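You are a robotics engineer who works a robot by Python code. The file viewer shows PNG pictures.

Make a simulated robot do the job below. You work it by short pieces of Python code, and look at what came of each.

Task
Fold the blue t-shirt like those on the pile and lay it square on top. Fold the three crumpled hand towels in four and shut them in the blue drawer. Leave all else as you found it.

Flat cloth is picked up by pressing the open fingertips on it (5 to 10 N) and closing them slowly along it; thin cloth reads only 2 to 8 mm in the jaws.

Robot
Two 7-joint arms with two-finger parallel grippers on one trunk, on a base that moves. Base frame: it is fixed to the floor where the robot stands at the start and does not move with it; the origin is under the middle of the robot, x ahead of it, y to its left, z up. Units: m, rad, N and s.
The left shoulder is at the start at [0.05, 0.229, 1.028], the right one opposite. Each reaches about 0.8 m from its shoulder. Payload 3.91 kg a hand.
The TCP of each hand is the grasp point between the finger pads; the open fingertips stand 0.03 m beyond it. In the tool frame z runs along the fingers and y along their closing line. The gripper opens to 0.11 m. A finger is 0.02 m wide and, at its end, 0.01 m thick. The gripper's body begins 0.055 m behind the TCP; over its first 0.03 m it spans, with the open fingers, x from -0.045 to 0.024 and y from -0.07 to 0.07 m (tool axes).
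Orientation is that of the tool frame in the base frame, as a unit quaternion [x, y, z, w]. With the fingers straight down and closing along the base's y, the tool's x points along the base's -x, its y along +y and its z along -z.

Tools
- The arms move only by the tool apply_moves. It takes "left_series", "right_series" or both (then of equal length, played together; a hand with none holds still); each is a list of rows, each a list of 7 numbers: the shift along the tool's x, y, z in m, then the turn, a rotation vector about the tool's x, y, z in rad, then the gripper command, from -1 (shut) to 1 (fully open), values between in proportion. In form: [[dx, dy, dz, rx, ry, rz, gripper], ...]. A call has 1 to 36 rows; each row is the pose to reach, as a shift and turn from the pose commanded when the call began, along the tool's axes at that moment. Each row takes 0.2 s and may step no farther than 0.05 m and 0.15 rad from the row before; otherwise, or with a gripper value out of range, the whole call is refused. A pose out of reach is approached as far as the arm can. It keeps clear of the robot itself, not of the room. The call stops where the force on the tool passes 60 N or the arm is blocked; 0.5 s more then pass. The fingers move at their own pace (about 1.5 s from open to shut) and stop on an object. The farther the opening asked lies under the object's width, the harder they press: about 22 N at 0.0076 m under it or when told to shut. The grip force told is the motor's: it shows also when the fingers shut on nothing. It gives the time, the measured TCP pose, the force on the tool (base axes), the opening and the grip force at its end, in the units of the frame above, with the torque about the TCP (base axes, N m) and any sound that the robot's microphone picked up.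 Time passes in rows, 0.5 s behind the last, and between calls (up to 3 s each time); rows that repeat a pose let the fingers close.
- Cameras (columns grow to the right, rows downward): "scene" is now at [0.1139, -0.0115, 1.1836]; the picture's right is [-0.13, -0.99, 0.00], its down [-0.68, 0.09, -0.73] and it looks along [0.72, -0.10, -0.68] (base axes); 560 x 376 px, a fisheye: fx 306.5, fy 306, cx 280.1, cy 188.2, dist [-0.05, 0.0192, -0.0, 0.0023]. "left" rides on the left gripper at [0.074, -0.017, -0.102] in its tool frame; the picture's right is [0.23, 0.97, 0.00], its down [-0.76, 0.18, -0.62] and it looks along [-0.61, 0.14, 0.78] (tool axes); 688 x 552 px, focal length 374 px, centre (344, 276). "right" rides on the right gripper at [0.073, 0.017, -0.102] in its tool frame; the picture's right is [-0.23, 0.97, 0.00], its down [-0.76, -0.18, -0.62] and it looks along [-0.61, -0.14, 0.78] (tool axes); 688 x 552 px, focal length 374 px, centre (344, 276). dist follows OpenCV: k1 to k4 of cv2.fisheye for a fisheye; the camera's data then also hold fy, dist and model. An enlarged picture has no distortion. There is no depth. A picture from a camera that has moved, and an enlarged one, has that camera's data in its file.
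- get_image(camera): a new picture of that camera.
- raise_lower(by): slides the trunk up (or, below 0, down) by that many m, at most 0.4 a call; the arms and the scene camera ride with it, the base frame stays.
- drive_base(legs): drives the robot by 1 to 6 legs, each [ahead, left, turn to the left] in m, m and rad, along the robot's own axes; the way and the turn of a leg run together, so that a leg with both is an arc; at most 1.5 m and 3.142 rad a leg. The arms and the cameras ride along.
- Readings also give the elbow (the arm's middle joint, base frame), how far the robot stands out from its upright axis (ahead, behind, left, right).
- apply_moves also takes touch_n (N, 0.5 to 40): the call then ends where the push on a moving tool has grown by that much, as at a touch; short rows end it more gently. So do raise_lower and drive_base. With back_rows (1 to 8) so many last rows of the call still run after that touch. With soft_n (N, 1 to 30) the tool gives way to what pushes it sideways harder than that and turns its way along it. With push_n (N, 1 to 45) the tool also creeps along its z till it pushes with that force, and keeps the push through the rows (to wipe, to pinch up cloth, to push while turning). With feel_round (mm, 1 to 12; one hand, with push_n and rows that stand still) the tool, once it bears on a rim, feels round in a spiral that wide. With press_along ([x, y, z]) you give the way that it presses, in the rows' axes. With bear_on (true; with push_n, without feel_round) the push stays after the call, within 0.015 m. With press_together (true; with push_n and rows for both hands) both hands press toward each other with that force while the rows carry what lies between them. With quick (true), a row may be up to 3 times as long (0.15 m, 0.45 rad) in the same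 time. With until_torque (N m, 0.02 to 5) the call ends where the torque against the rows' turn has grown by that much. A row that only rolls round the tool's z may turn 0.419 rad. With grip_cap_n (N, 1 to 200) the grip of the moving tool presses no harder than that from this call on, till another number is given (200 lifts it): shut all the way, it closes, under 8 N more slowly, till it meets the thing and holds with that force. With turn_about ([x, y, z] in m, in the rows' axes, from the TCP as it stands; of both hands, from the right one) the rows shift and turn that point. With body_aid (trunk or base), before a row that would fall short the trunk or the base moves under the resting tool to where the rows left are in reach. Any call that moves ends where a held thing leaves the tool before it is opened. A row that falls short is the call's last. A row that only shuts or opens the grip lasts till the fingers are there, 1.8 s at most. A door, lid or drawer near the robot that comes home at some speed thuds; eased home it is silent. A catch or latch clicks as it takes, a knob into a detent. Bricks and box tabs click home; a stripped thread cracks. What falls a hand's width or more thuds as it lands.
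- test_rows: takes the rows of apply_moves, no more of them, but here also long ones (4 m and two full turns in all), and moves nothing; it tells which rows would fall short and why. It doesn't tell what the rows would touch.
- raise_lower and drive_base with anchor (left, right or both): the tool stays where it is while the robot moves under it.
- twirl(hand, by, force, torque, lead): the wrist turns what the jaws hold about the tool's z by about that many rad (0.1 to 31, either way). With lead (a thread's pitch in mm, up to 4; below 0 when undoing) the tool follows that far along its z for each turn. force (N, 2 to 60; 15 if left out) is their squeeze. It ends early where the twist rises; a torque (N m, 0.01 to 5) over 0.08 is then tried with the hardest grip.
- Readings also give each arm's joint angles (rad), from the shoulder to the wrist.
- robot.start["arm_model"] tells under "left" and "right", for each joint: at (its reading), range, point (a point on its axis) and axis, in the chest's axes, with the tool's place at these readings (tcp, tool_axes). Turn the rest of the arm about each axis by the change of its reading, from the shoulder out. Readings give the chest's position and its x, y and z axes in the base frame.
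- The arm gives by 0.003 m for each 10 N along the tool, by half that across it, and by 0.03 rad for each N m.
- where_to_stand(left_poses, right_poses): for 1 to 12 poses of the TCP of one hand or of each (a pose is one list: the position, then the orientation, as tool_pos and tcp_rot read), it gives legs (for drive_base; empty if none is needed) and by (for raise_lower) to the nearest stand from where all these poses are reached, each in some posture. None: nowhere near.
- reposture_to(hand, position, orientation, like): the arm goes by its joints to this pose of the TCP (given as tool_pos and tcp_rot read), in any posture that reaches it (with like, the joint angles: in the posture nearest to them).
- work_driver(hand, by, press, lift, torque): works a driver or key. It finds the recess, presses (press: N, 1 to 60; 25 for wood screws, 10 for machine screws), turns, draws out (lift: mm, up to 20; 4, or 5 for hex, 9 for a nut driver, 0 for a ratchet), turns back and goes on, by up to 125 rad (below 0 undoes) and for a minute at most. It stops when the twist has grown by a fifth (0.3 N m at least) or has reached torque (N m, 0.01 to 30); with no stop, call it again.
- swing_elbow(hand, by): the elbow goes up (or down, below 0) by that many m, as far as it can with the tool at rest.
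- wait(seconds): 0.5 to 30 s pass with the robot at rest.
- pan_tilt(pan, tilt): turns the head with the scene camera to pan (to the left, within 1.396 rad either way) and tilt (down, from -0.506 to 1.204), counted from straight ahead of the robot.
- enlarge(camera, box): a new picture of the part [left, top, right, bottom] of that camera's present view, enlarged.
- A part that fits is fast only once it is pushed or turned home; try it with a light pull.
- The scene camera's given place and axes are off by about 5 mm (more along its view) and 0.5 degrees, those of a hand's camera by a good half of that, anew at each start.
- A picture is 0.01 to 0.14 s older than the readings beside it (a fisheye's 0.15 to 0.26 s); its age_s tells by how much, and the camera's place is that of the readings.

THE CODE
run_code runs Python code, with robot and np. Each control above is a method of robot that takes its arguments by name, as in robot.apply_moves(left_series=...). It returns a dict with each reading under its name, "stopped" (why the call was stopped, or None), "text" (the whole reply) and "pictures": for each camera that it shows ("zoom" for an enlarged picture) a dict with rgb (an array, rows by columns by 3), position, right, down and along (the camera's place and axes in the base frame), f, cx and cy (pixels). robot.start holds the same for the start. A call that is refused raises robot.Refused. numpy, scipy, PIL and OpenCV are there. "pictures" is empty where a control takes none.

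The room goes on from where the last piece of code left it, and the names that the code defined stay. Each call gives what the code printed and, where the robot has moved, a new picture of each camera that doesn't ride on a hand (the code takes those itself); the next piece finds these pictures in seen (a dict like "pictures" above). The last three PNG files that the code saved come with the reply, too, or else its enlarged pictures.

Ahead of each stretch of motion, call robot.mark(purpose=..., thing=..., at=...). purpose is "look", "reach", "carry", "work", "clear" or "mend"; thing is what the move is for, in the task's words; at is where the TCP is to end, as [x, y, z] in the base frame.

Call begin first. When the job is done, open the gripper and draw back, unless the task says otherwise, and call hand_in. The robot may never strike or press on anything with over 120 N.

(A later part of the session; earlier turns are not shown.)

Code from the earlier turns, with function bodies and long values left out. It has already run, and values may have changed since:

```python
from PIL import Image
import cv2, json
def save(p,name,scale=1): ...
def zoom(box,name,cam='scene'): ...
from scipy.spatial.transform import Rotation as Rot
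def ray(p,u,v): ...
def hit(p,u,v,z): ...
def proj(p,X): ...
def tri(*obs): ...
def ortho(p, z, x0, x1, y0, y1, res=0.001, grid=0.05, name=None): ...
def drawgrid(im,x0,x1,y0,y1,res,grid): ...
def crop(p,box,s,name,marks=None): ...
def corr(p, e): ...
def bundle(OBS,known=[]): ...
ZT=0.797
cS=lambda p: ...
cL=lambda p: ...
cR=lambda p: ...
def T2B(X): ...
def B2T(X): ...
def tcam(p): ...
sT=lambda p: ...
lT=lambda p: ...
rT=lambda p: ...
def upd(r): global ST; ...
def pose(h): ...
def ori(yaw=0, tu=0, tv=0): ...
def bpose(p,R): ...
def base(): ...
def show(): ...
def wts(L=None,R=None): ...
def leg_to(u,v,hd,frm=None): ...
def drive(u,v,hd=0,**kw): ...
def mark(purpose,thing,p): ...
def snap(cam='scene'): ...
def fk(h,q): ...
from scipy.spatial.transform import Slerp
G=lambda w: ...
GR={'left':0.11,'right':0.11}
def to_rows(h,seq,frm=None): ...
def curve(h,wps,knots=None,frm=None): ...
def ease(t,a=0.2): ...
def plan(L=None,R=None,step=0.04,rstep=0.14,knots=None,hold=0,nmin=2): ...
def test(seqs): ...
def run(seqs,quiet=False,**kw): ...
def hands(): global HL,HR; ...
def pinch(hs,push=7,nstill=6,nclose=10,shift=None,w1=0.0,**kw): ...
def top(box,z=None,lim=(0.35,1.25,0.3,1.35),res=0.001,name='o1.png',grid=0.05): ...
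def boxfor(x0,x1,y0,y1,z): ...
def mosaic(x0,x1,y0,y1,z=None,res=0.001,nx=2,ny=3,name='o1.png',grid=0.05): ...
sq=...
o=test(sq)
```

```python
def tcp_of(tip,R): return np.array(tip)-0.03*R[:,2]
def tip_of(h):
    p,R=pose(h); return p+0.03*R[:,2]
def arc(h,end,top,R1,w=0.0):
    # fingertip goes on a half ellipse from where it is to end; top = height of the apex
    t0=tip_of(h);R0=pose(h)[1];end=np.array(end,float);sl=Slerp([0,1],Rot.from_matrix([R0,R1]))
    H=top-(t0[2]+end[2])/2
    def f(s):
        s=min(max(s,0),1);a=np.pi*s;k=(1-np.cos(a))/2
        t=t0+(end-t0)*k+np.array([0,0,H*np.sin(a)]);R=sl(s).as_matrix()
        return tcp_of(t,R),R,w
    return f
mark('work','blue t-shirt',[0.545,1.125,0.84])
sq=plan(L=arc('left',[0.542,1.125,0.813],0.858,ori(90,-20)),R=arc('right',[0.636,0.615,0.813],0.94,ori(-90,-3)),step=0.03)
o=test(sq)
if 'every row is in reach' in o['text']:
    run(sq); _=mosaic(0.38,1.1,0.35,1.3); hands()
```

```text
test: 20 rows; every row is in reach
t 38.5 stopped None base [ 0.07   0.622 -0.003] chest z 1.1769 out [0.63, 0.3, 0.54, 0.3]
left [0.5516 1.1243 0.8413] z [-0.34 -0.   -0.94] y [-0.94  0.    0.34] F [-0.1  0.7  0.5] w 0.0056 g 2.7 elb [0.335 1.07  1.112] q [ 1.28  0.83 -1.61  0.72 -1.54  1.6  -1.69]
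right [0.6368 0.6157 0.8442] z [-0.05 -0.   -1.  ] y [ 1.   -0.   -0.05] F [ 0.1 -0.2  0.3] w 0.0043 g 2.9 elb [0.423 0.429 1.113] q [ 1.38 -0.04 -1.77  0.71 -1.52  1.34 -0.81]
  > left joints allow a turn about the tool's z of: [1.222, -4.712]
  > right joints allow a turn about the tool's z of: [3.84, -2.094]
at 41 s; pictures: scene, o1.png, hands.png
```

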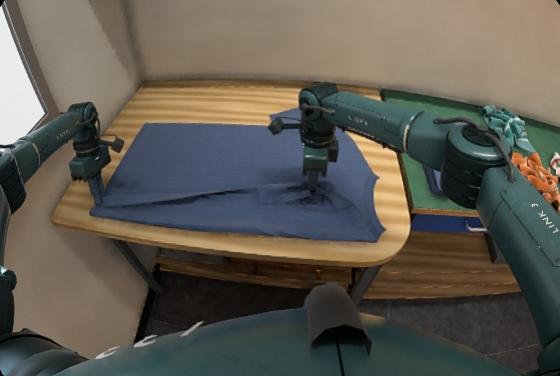

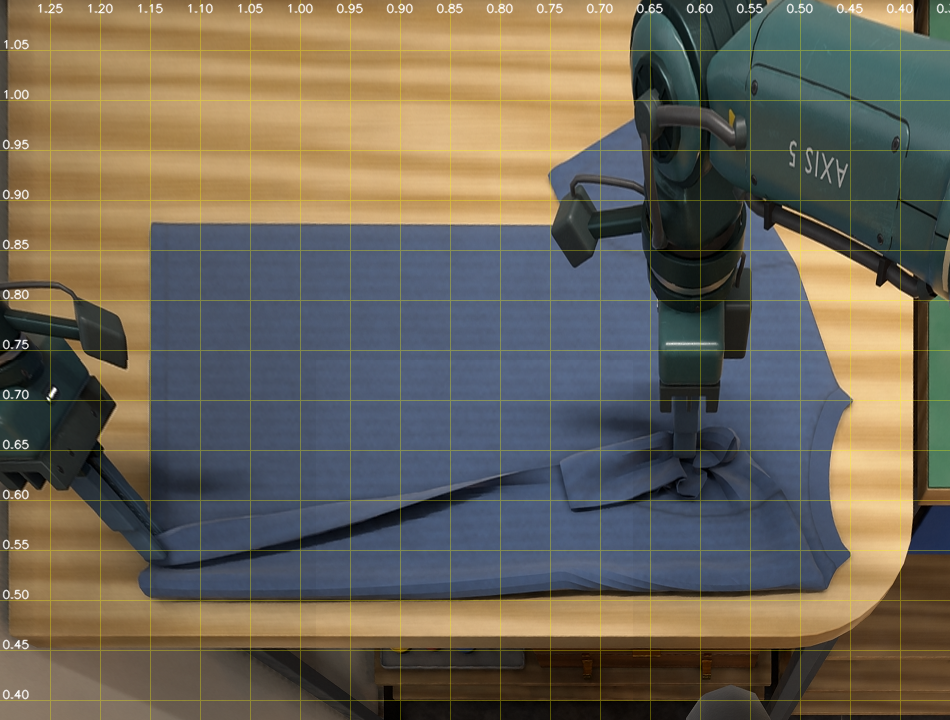

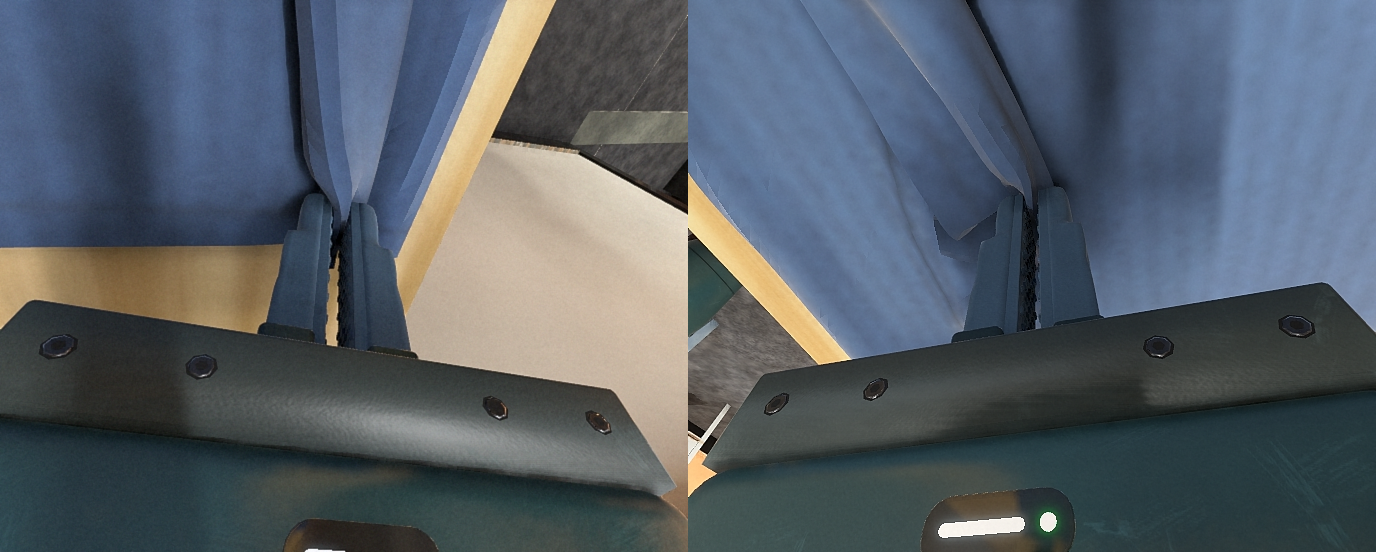

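```python
mark('clear','blue t-shirt',[0.61,1.125,0.91])
sq=plan(L=[([0.562,1.125,0.843],ori(90,-12),0.035),([0.585,1.125,0.85],ori(90,0),0.045),([0.60,1.125,0.91],ori(90,5),0.045)],
        R=[([0.648,0.615,0.846],ori(-90,3),0.035),([0.672,0.615,0.853],ori(-90,12),0.045),([0.69,0.60,0.91],ori(-90,18),0.045)],step=0.016,knots=[0,0.33,0.6,1])
o=test(sq)
if 'every row is in reach' in o['text']:
    run(sq); _=mosaic(0.38,1.1,0.35,1.3); hands()
```

```text
test: 14 rows; every row is in reach
t 44.0 stopped None base [ 0.07   0.622 -0.003] chest z 1.1769 out [0.66, 0.3, 0.55, 0.31]
left [0.6006 1.1251 0.9095] z [ 0.08  0.   -1.  ] y [-1.    0.   -0.08] F [-0.3 -0.1 -0.3] w 0.0448 g 0.1 elb [0.288 1.115 1.143] q [ 1.37  1.05 -1.51  1.09 -1.61  1.34 -1.54]
right [0.6909 0.5995 0.9095] z [ 0.3   0.01 -0.95] y [ 0.95 -0.    0.3 ] F [ 0.1 -0.2  0. ] w 0.0442 g 0.1 elb [0.432 0.386 1.158] q [ 1.52  0.1  -1.82  0.98 -1.72  1.14 -0.61]
  > left joints allow a turn about the tool's z of: [1.396, -4.538]
  > right joints allow a turn about the tool's z of: [3.665, -2.269]
at 44 s; pictures: scene, o1.png, hands.png
```

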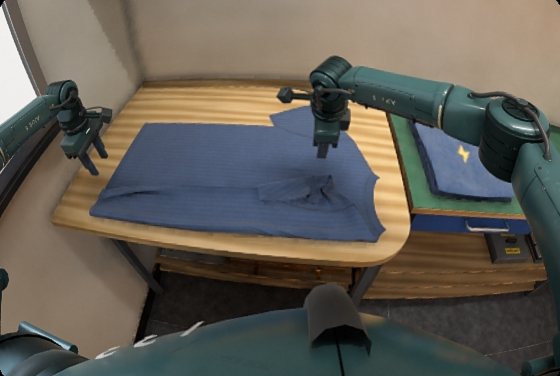

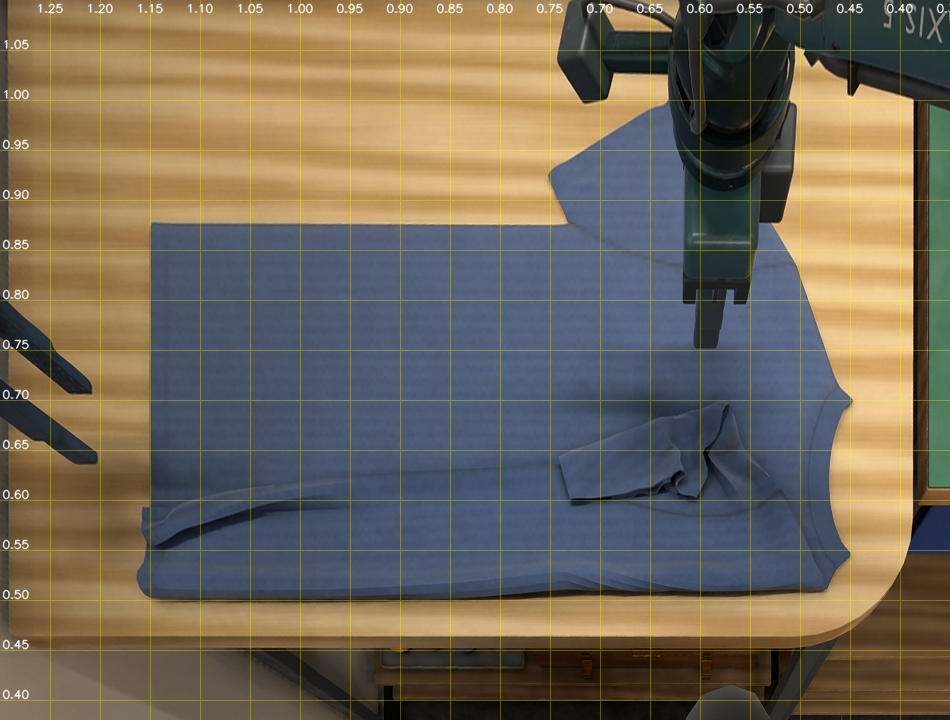

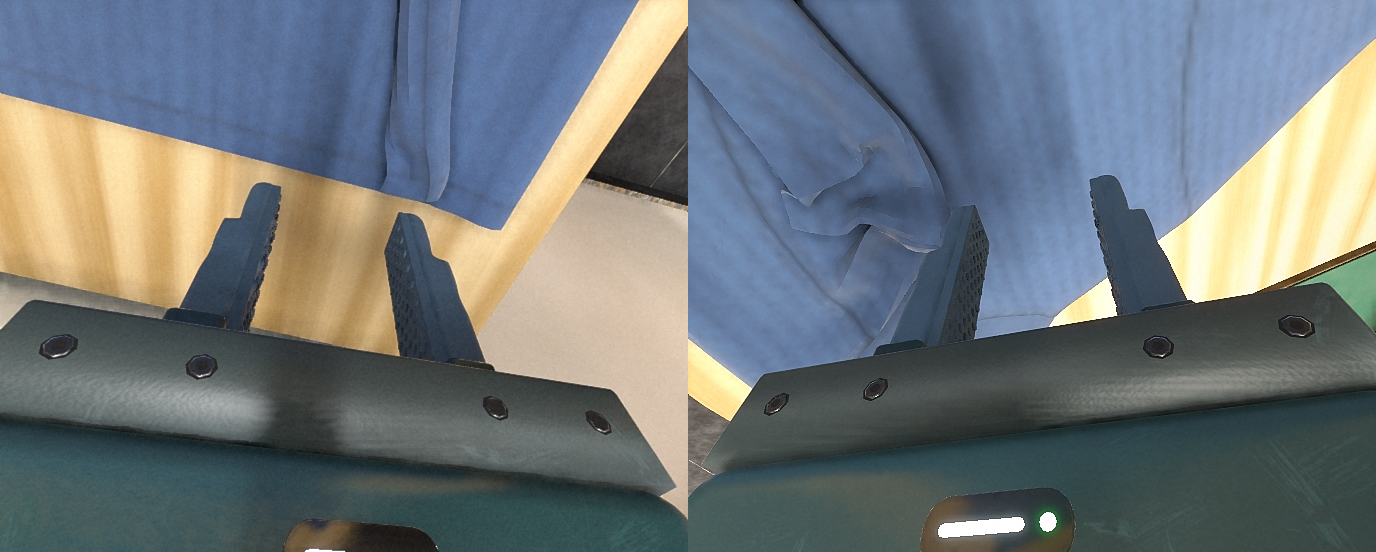

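```python
z1=zoom([250,160,370,230],'z1.png')
z2=zoom([80,170,170,230],'z2.png')
z3=zoom([260,95,350,150],'z3.png')
```

```text
z1.png (560, 560, 3) {'position': array([0.3345, 0.5678, 1.3243]), 'right': array([-0.1531, -0.9882,  0.    ]), 'down': array([-0.7419,  0.1149, -0.6606]), 'along': array([ 0.6528, -0.1012, -0.7507]), 'f': 1383.5, 'cx': 137.0, 'cy': 247.4, 'age_s': 0.217}
z2.png (560, 560, 3) {'position': array([0.3345, 0.5678, 1.3243]), 'right': array([-0.1531, -0.9882,  0.    ]), 'down': array([-0.7419,  0.1149, -0.6606]), 'along': array([ 0.6528, -0.1012, -0.7507]), 'f': 1356.5, 'cx': 1073.1, 'cy': 215.9, 'age_s': 0.217}
z3.png (560, 560, 3) {'position': array([0.3345, 0.5678, 1.3243]), 'right': array([-0.1531, -0.9882,  0.    ]), 'down': array([-0.7419,  0.1149, -0.6606]), 'along': array([ 0.6528, -0.1012, -0.7507]), 'f': 1808.7, 'cx': 122.6, 'cy': 685.4, 'age_s': 0.217}
at 44 s; pictures: z1.png, z2.png, z3.png
```

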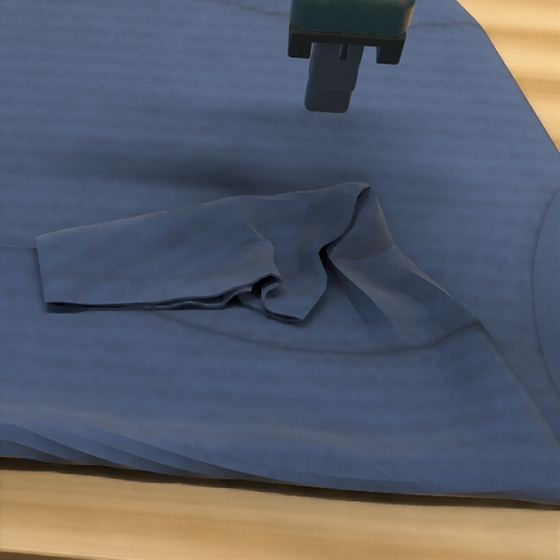

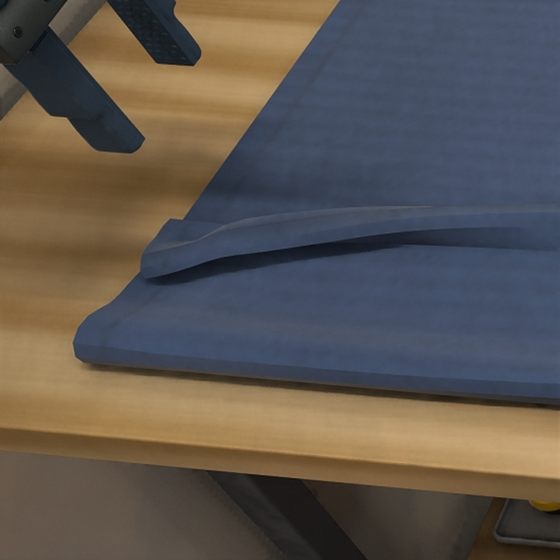

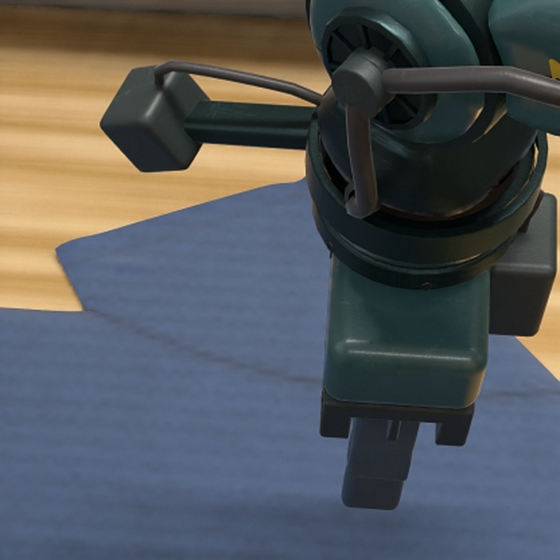

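```python
print('sleeve peak',tri((sT(z1),368,187),(HR,252,248)))
print('sleeve tip',tri((sT(z1),303,320),(HR,104,228)))
print('sleeve pleat',tri((sT(z1),277,275),(HR,172,147)))
print('hem curl',tri((sT(z2),143,272),(HL,431,203)))
print('fold corner',tri((sT(z2),76,350),(HL,501,229)))
o=ortho(HR,ZT+0.006,0.48,0.80,0.42,0.78,res=0.0005,grid=0.05,name='o1.png')
```

```text
sleeve peak (array([0.6549, 0.577 , 0.839 ]), [0.0001, 0.0001])
sleeve tip (array([0.5893, 0.6042, 0.8141]), [0.0007, 0.0007])
sleeve pleat (array([0.6345, 0.6207, 0.7907]), [0.0036, 0.0036])
hem curl (array([0.5463, 1.136 , 0.8126]), [0.0, 0.0])
fold corner (array([0.4997, 1.1421, 0.8111]), [0.0002, 0.0002])
at 44 s; pictures: o1.png
```

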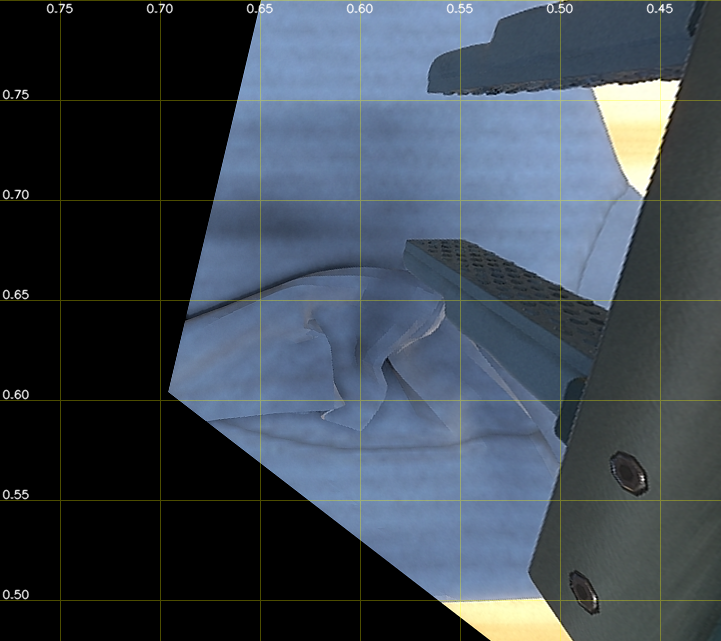

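```python
mark('reach','blue t-shirt',[0.80,1.18,0.91])
drive(0.26,0.67,0,anchor='right')
mark('mend','blue t-shirt sleeve',[0.597,0.603,0.87])
Rm=ori(-180,10)
sq=plan(R=[([0.63,0.603,0.905],ori(-150,12),0.045),(tcp_of([0.598,0.603,0.845],Rm),Rm,0.045)])
o=test(sq)
if 'every row is in reach' in o['text']:
    run(sq); hands()
    o=ortho(HR,ZT+0.012,0.50,0.72,0.50,0.72,res=0.0004,grid=0.025,name='o1.png')
```

```text
t 48.6 stopped None base [0.265 0.673 0.001] chest z 1.1781 out [0.58, 0.3, 0.55, 0.42]
left [0.7928 1.1736 0.9095] z [ 0.08  0.   -1.  ] y [-1.    0.   -0.08] F [-0.3 -0.2 -0.1] w 0.0448 g 0.0 elb [0.482 1.163 1.147] q [ 1.38  1.05 -1.54  1.08 -1.6   1.33 -1.54]
right [0.6924 0.598  0.9092] z [ 0.3  -0.   -0.95] y [0.95 0.   0.3 ] F [ 0.1  0.  -0.1] w 0.0442 g 0.1 elb [0.596 0.318 1.189] q [ 1.64  0.48 -1.94  1.99 -1.98  1.24  0.04]
test: 15 rows; every row is in reach
t 51.9 stopped None base [0.265 0.673 0.001] chest z 1.1772 out [0.58, 0.3, 0.55, 0.43]
left [0.7929 1.1739 0.9094] z [ 0.08  0.   -1.  ] y [-1.    0.   -0.08] F [-0.4 -0.3 -0.2] w 0.0448 g 0.1 elb [0.481 1.163 1.146] q [ 1.38  1.05 -1.54  1.08 -1.6   1.33 -1.54]
right [0.5925 0.6033 0.8744] z [ 0.17  0.   -0.98] y [-0. -1. -0.] F [0.2 0.1 0.1] w 0.0442 g 0.0 elb [0.584 0.308 1.113] q [ 1.35  0.52 -1.79  2.19 -2.09  1.45  1.75]
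  > right joints allow a turn about the tool's z of: [1.745, -5.061]
at 52 s; pictures: scene, hands.png, o1.png
```

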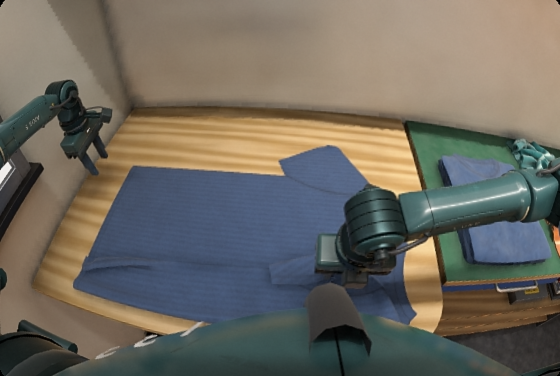

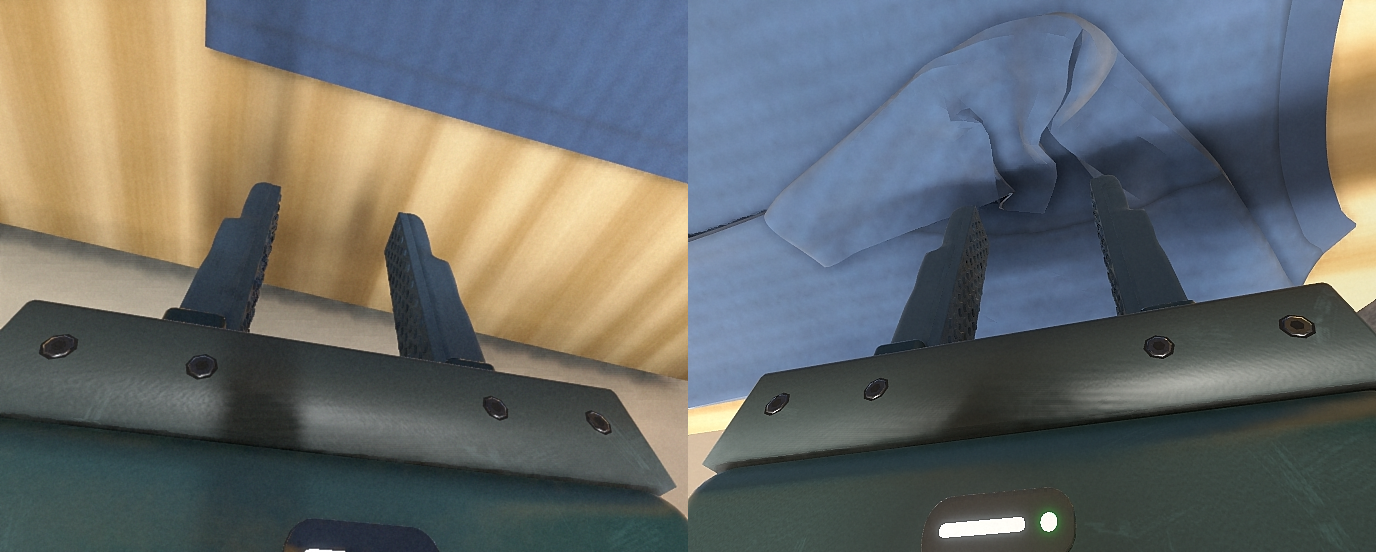

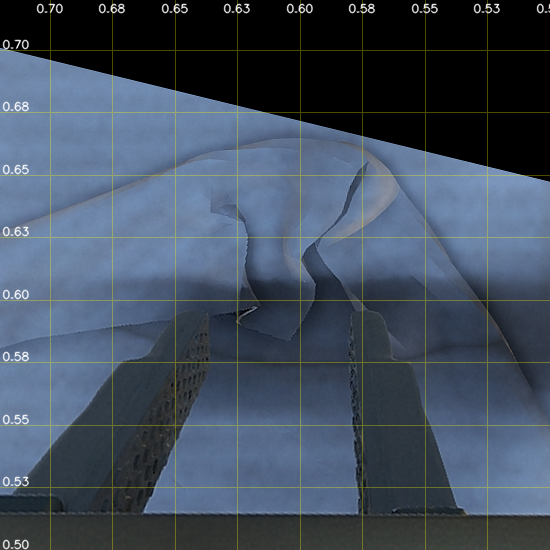

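```python
pg=tcp_of([0.601,0.609,0.8075],Rm)
s1=plan(R=[(pg,Rm,0.045)],step=0.014)['right']
s1+= [(pg,Rm,w) for w in np.linspace(0.045,0,7)[1:]]+[(pg,Rm,0)]
run({'right':s1}); hands()
```

```text
t 55.8 stopped None base [0.265 0.673 0.001] chest z 1.1772 out [0.58, 0.3, 0.55, 0.42]
left [0.7928 1.1739 0.9093] z [ 0.08  0.   -1.  ] y [-1.    0.   -0.08] F [-0.4 -0.2 -0.2] w 0.0448 g 0.0 elb [0.481 1.163 1.146] q [ 1.38  1.05 -1.54  1.08 -1.6   1.33 -1.54]
right [0.5953 0.6095 0.8378] z [ 0.18 -0.   -0.98] y [-0. -1.  0.] F [0.  0.7 0.7] w 0.0042 g 22.1 elb [0.584 0.317 1.092] q [ 1.28  0.48 -1.84  2.11 -2.18  1.4   1.74]
  > right joints allow a turn about the tool's z of: [1.92, -5.236]
at 56 s; pictures: scene, hands.png
```

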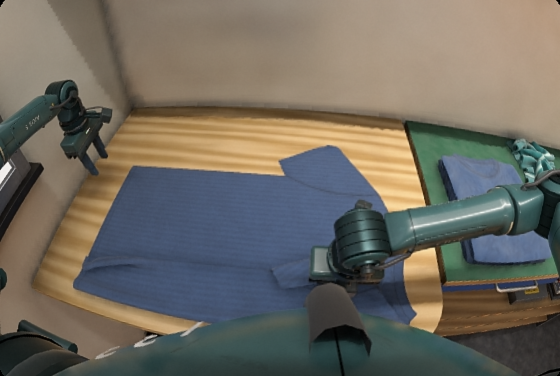

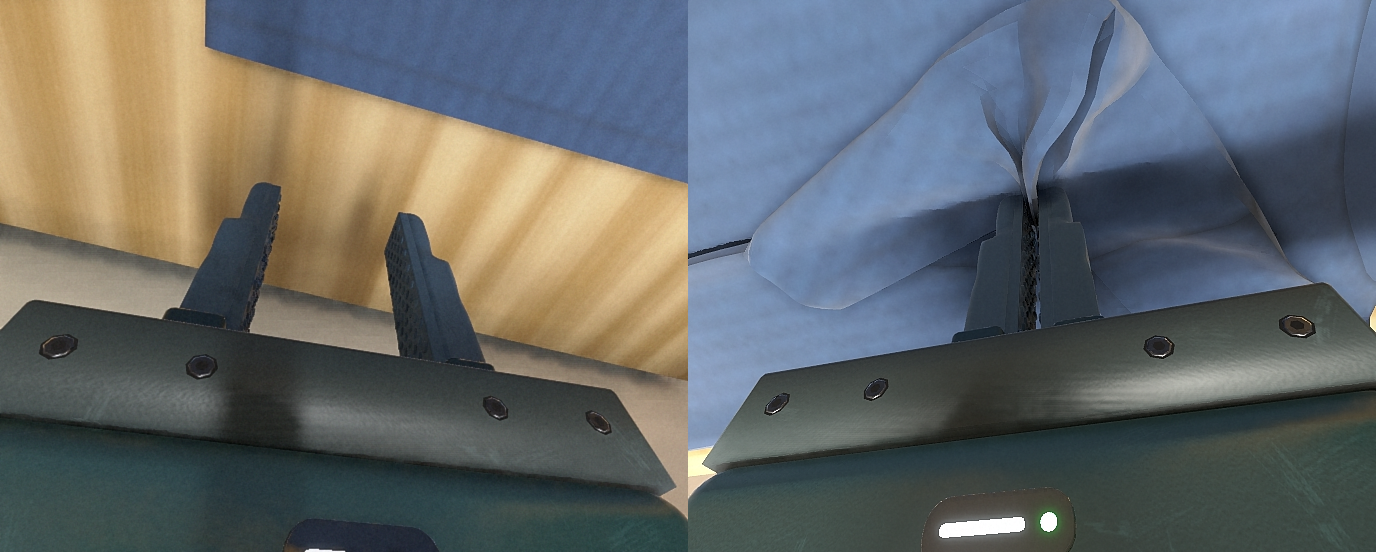

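```python
R1=ori(-180,-8)
run(plan(R=[(tcp_of([0.612,0.609,0.835],ori(-180,3)),ori(-180,3),0),(tcp_of([0.64,0.609,0.855],R1),R1,0)],step=0.018)); hands()
z1=zoom([250,215,420,330],'z1.png')
```

```text
t 57.7 stopped None base [0.265 0.673 0.001] chest z 1.1777 out [0.58, 0.3, 0.55, 0.41]
left [0.7928 1.174  0.9092] z [ 0.08  0.   -1.  ] y [-1.    0.   -0.08] F [-0.3 -0.1 -0.2] w 0.0448 g 0.0 elb [0.482 1.163 1.146] q [ 1.38  1.05 -1.54  1.08 -1.6   1.33 -1.54]
right [0.6451 0.6092 0.8843] z [-0.14 -0.   -0.99] y [ 0. -1.  0.] F [-0.3  0.4 -0.4] w 0.0042 g 22.0 elb [0.594 0.323 1.12 ] q [ 1.38  0.47 -1.68  1.81 -1.65  1.46  1.34]
  > right joints allow a turn about the tool's z of: [1.571, -4.363]
z1.png (560, 560, 3) {'position': array([0.5327, 0.5664, 1.3254]), 'right': array([-0.1531, -0.9882,  0.    ]), 'down': array([-0.7418,  0.1149, -0.6607]), 'along': array([ 0.6529, -0.1012, -0.7507]), 'f': 855.0, 'cx': 91.8, 'cy': 4.6, 'age_s': 0.215}
at 58 s; pictures: scene, hands.png, z1.png
```

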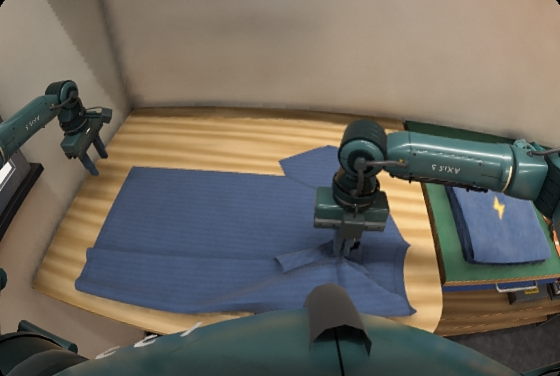

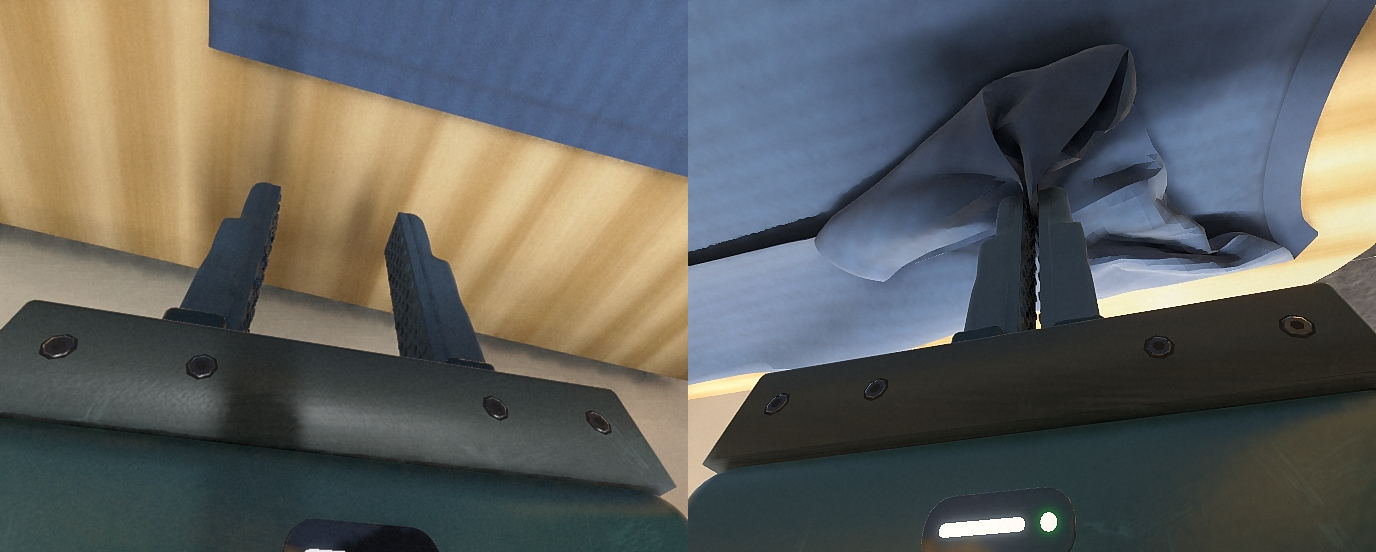

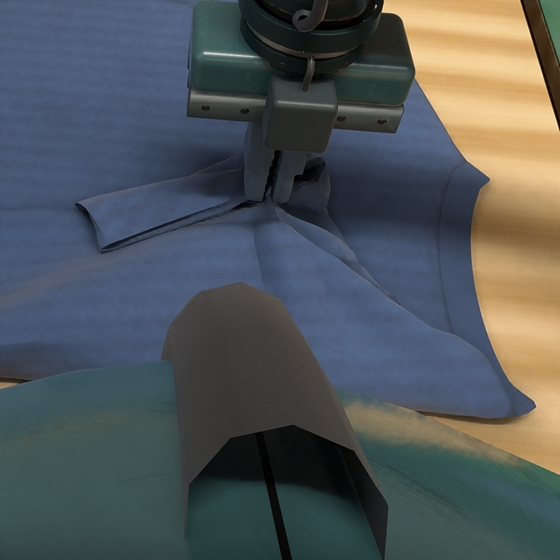

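```python
_=mosaic(0.42,1.08,0.35,1.3)
o=ortho(HR,ZT+0.006,0.42,0.78,0.38,0.95,res=0.0007,grid=0.05,name='o2.png')
```

```text
at 58 s; pictures: o1.png, o2.png
```

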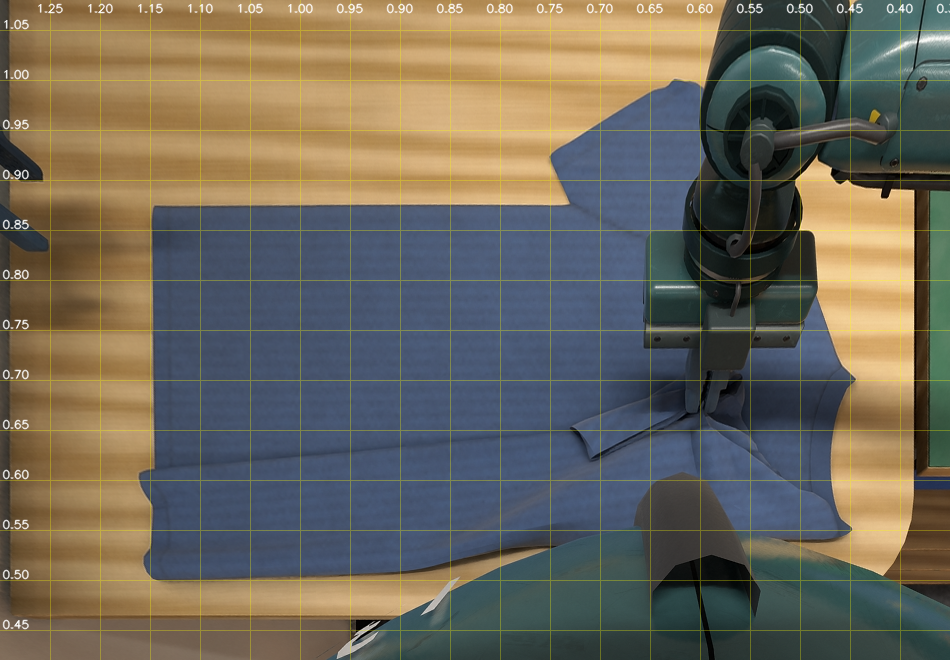

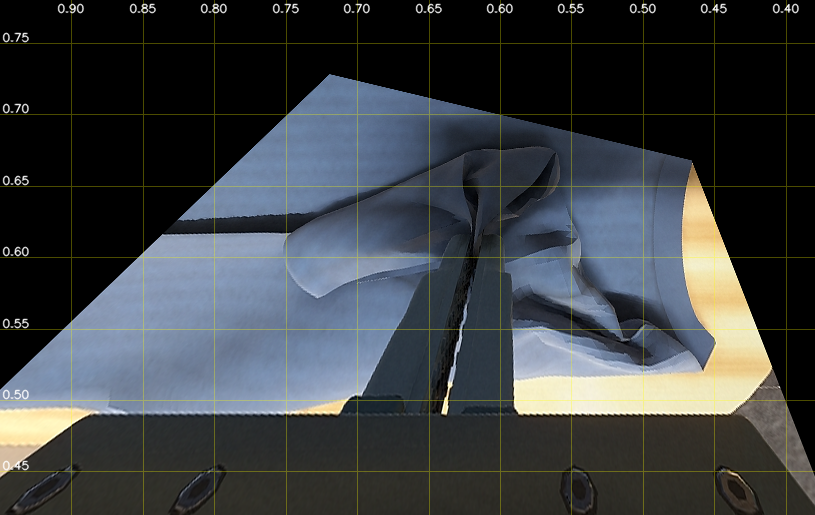

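```python
mark('mend','blue t-shirt',[0.575,0.609,0.845])
Rv=ori(-180,0)
def tp(tip,R,w=None): return (tcp_of(tip,R),R,w)
sq=plan(R=[tp([0.585,0.609,0.868],Rv,0),tp([0.55,0.609,0.86],Rv,0),tp([0.562,0.609,0.835],Rv,0),tp([0.579,0.609,0.814],Rv,0)],step=0.018)
o=test(sq)
if 'every row is in reach' in o['text']:
    run(sq); hands()
    o=ortho(HR,ZT+0.006,0.42,0.78,0.38,0.95,res=0.0007,grid=0.05,name='o2.png')
    _=mosaic(0.42,1.08,0.35,1.3)
```

```text
test: 14 rows; every row is in reach
t 61.0 stopped None base [0.265 0.673 0.001] chest z 1.1772 out [0.58, 0.3, 0.55, 0.42]
left [0.7928 1.1739 0.9094] z [ 0.08  0.   -1.  ] y [-1.    0.   -0.08] F [-0.4 -0.1  0. ] w 0.0448 g 0.1 elb [0.481 1.162 1.146] q [ 1.38  1.05 -1.54  1.08 -1.6   1.33 -1.54]
right [0.5787 0.6087 0.8431] z [-0.    0.01 -1.  ] y [ 0.   -1.   -0.01] F [-0.3  0.2  0.5] w 0.0041 g 21.5 elb [0.584 0.314 1.098] q [ 1.3   0.5  -1.81  2.08 -1.96  1.37  1.65]
  > right joints allow a turn about the tool's z of: [1.745, -4.712]
at 61 s; pictures: scene, hands.png, o2.png, o1.png
```

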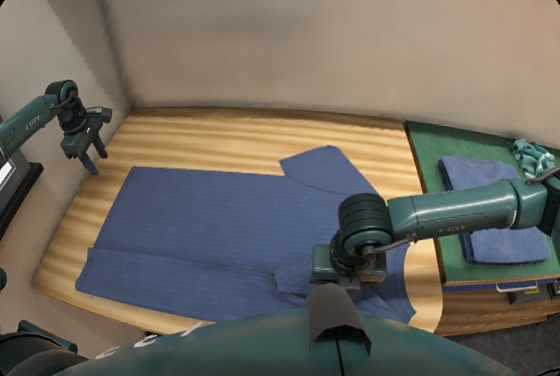

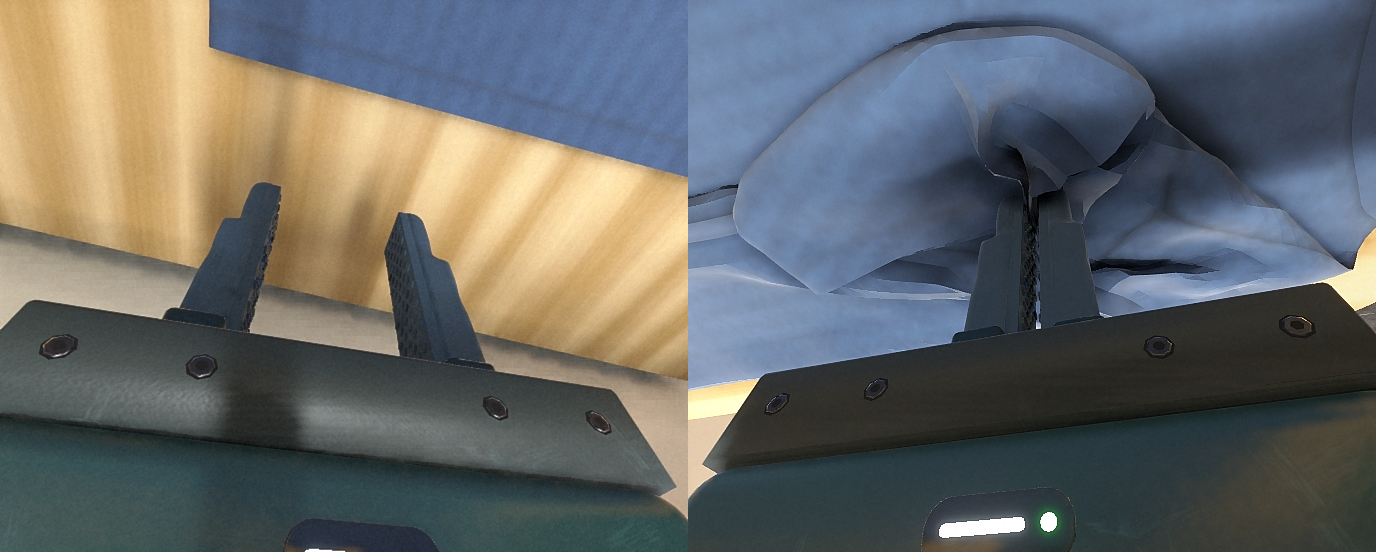

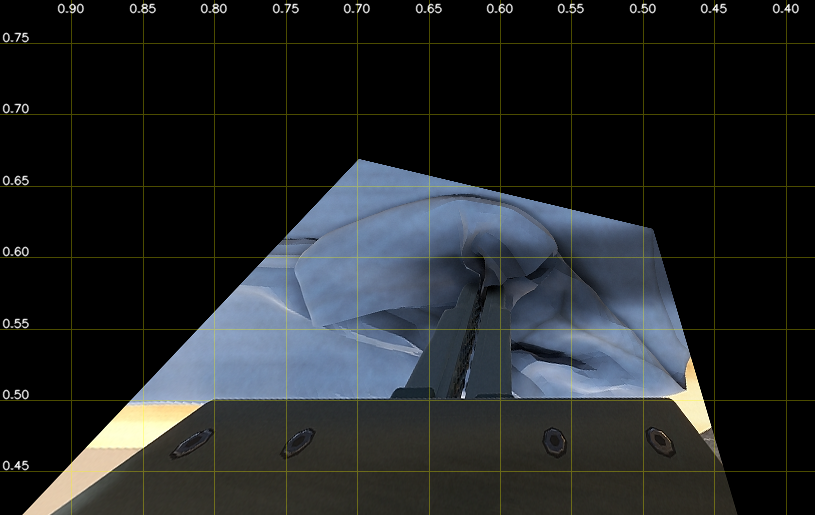

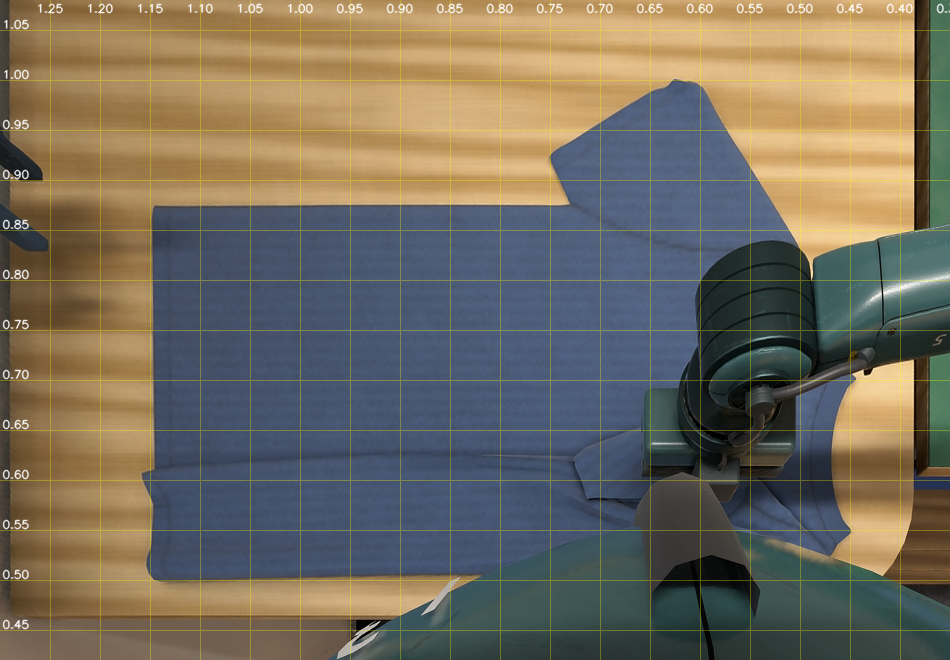

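```python
sq=plan(R=[tp([0.582,0.609,0.817],Rv,0.04),tp([0.59,0.609,0.865],Rv,0.04)],step=0.016,knots=[0,0.45,1],nmin=8)
run(sq); HRprev=HR; hands()
o=ortho(HR,ZT+0.012,0.45,0.75,0.42,0.80,res=0.0005,grid=0.05,name='o2.png')
z1=zoom([260,225,420,330],'z1.png')
```

```text
t 63.6 stopped None base [0.265 0.673 0.001] chest z 1.1772 out [0.58, 0.3, 0.55, 0.42]
left [0.7928 1.1738 0.9093] z [ 0.08  0.   -1.  ] y [-1.    0.   -0.08] F [-0.4 -0.1  0. ] w 0.0448 g 0.1 elb [0.481 1.162 1.146] q [ 1.38  1.05 -1.54  1.08 -1.6   1.33 -1.54]
right [0.5904 0.6093 0.8951] z [ 0.   -0.01 -1.  ] y [ 0.   -1.    0.01] F [0.3 0.2 0.1] w 0.0405 g 0.0 elb [0.59  0.314 1.125] q [ 1.39  0.5  -1.72  2.11 -1.83  1.47  1.63]
  > right joints allow a turn about the tool's z of: [1.396, -4.712]
z1.png (560, 560, 3) {'position': array([0.5328, 0.5664, 1.3248]), 'right': array([-0.1531, -0.9882,  0.    ]), 'down': array([-0.7419,  0.115 , -0.6606]), 'along': array([ 0.6528, -0.1012, -0.7507]), 'f': 905.0, 'cx': 64.5, 'cy': -26.5, 'age_s': 0.213}
at 64 s; pictures: scene, hands.png, o2.png, z1.png
```

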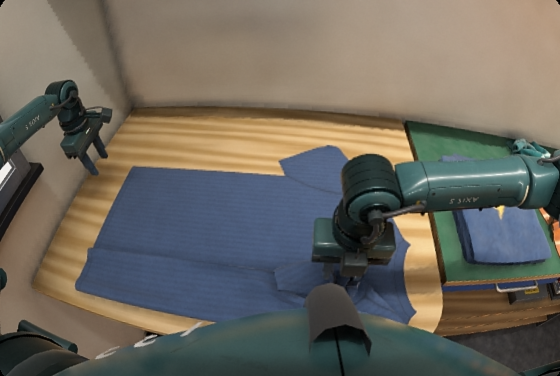

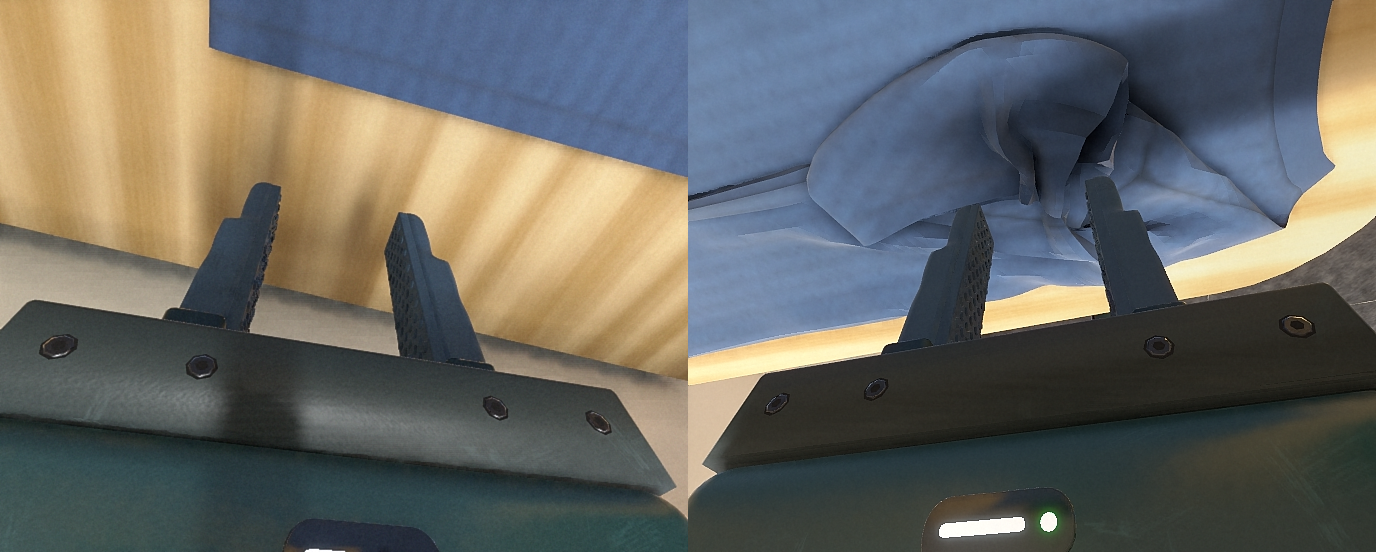

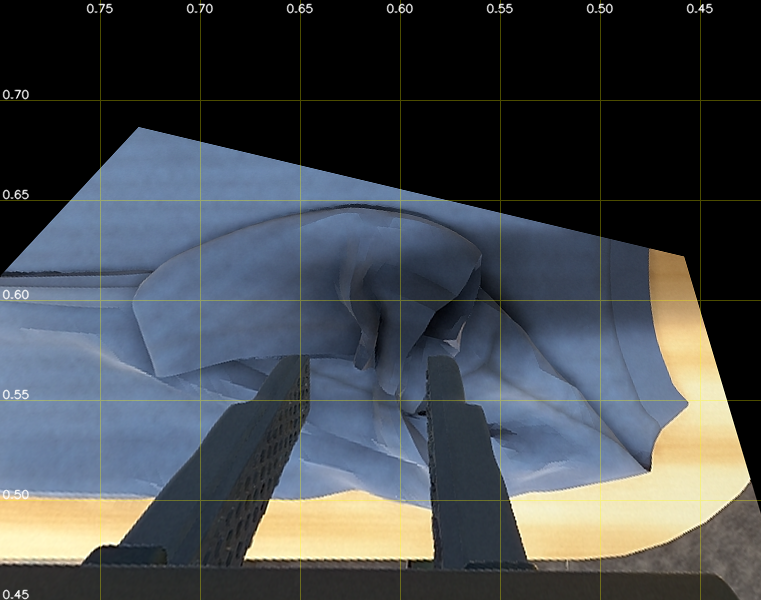

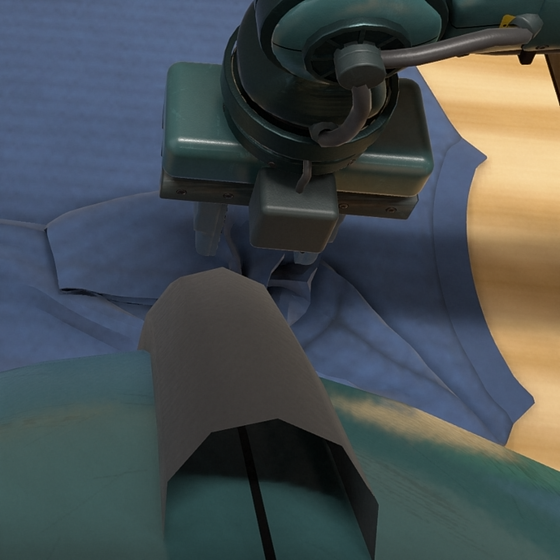

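```python
HRa=HR
run(plan(R=[tp([0.618,0.607,0.85],Rv,0.04)],step=0.016)); hands()
import matplotlib
matplotlib.use('Agg')
def sweep(views,x0,x1,y0,y1,zs,res=0.0007,win=15):
    best=None;sc=[]
    gs=[]
    for v in views:
        q=dict(v); g=cv2.cvtColor(np.ascontiguousarray(v['rgb']),cv2.COLOR_RGB2GRAY).astype(np.float32)
        q['rgb']=np.log(cv2.GaussianBlur(g,(0,0),0.8)+8); gs.append(q)
    bl=lambda a:cv2.GaussianBlur(a,(0,0),win/3)
    for z in zs:
        ims=[ortho(q,z,x0,x1,y0,y1,res=res,grid=0) for q in gs]
        ims=[i-bl(i) for i in ims]; s=0;n=0
        for i in range(len(ims)):
            for j in range(i+1,len(ims)):
                s=s+bl(ims[i]*ims[j])/np.sqrt(bl(ims[i]**2)*bl(ims[j]**2)+1e-10);n+=1
        sc.append(s/n)
    sc=np.array(sc); k=sc.argmax(0); return np.array(zs)[k],sc.max(0)
def showdepth(views,x0,x1,y0,y1,zs,res=0.0007,win=15,thr=0.5,name='d.png'):
    import matplotlib.pyplot as plt
    Z,C=sweep(views,x0,x1,y0,y1,zs,res,win)
    xs=np.arange(x1,x0,-res);ys=np.arange(y1,y0,-res);XX,YY=np.meshgrid(xs,ys,indexing='ij')
    uv=proj(views[-1],np.stack([XX.ravel(),YY.ravel(),cv2.medianBlur(Z.astype(np.float32),5).ravel()],-1)).reshape(*XX.shape,2).astype(np.float32)
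    im=cv2.remap(np.ascontiguousarray(views[-1]['rgb']),uv[...,0],uv[...,1],cv2.INTER_LINEAR)
    f,ax=plt.subplots(1,2,figsize=(14,6.5))
    ax[0].imshow(im,extent=[y1,y0,x0,x1]);m=ax[1].imshow(np.where(C>thr,Z,np.nan),extent=[y1,y0,x0,x1],cmap='turbo',vmin=zs[0],vmax=zs[-1]);plt.colorbar(m)
    plt.tight_layout();plt.savefig(name,dpi=95);plt.close();return Z,C
Z,C=showdepth([HRa,HR],0.50,0.68,0.52,0.74,np.arange(0.79,0.85,0.0015),res=0.0005)
```

```text
t 64.4 stopped None base [0.265 0.673 0.001] chest z 1.1772 out [0.58, 0.3, 0.55, 0.42]
left [0.7929 1.1739 0.9093] z [ 0.08  0.   -1.  ] y [-1.    0.   -0.08] F [-0.4 -0.1 -0.1] w 0.0448 g 0.0 elb [0.481 1.162 1.146] q [ 1.38  1.05 -1.54  1.08 -1.6   1.33 -1.54]
right [0.6179 0.6063 0.8805] z [-0. -0. -1.] y [ 0. -1.  0.] F [ 0.2 -0.1  0.1] w 0.0405 g 0.1 elb [0.588 0.312 1.119] q [ 1.37  0.51 -1.72  2.01 -1.83  1.43  1.53]
  > right joints allow a turn about the tool's z of: [1.745, -4.538]
Traceback (most recent call last):
  File "code30", line 4, in <module>
    import matplotlib
ModuleNotFoundError: No module named 'matplotlib'
at 64 s; pictures: scene, hands.png
```

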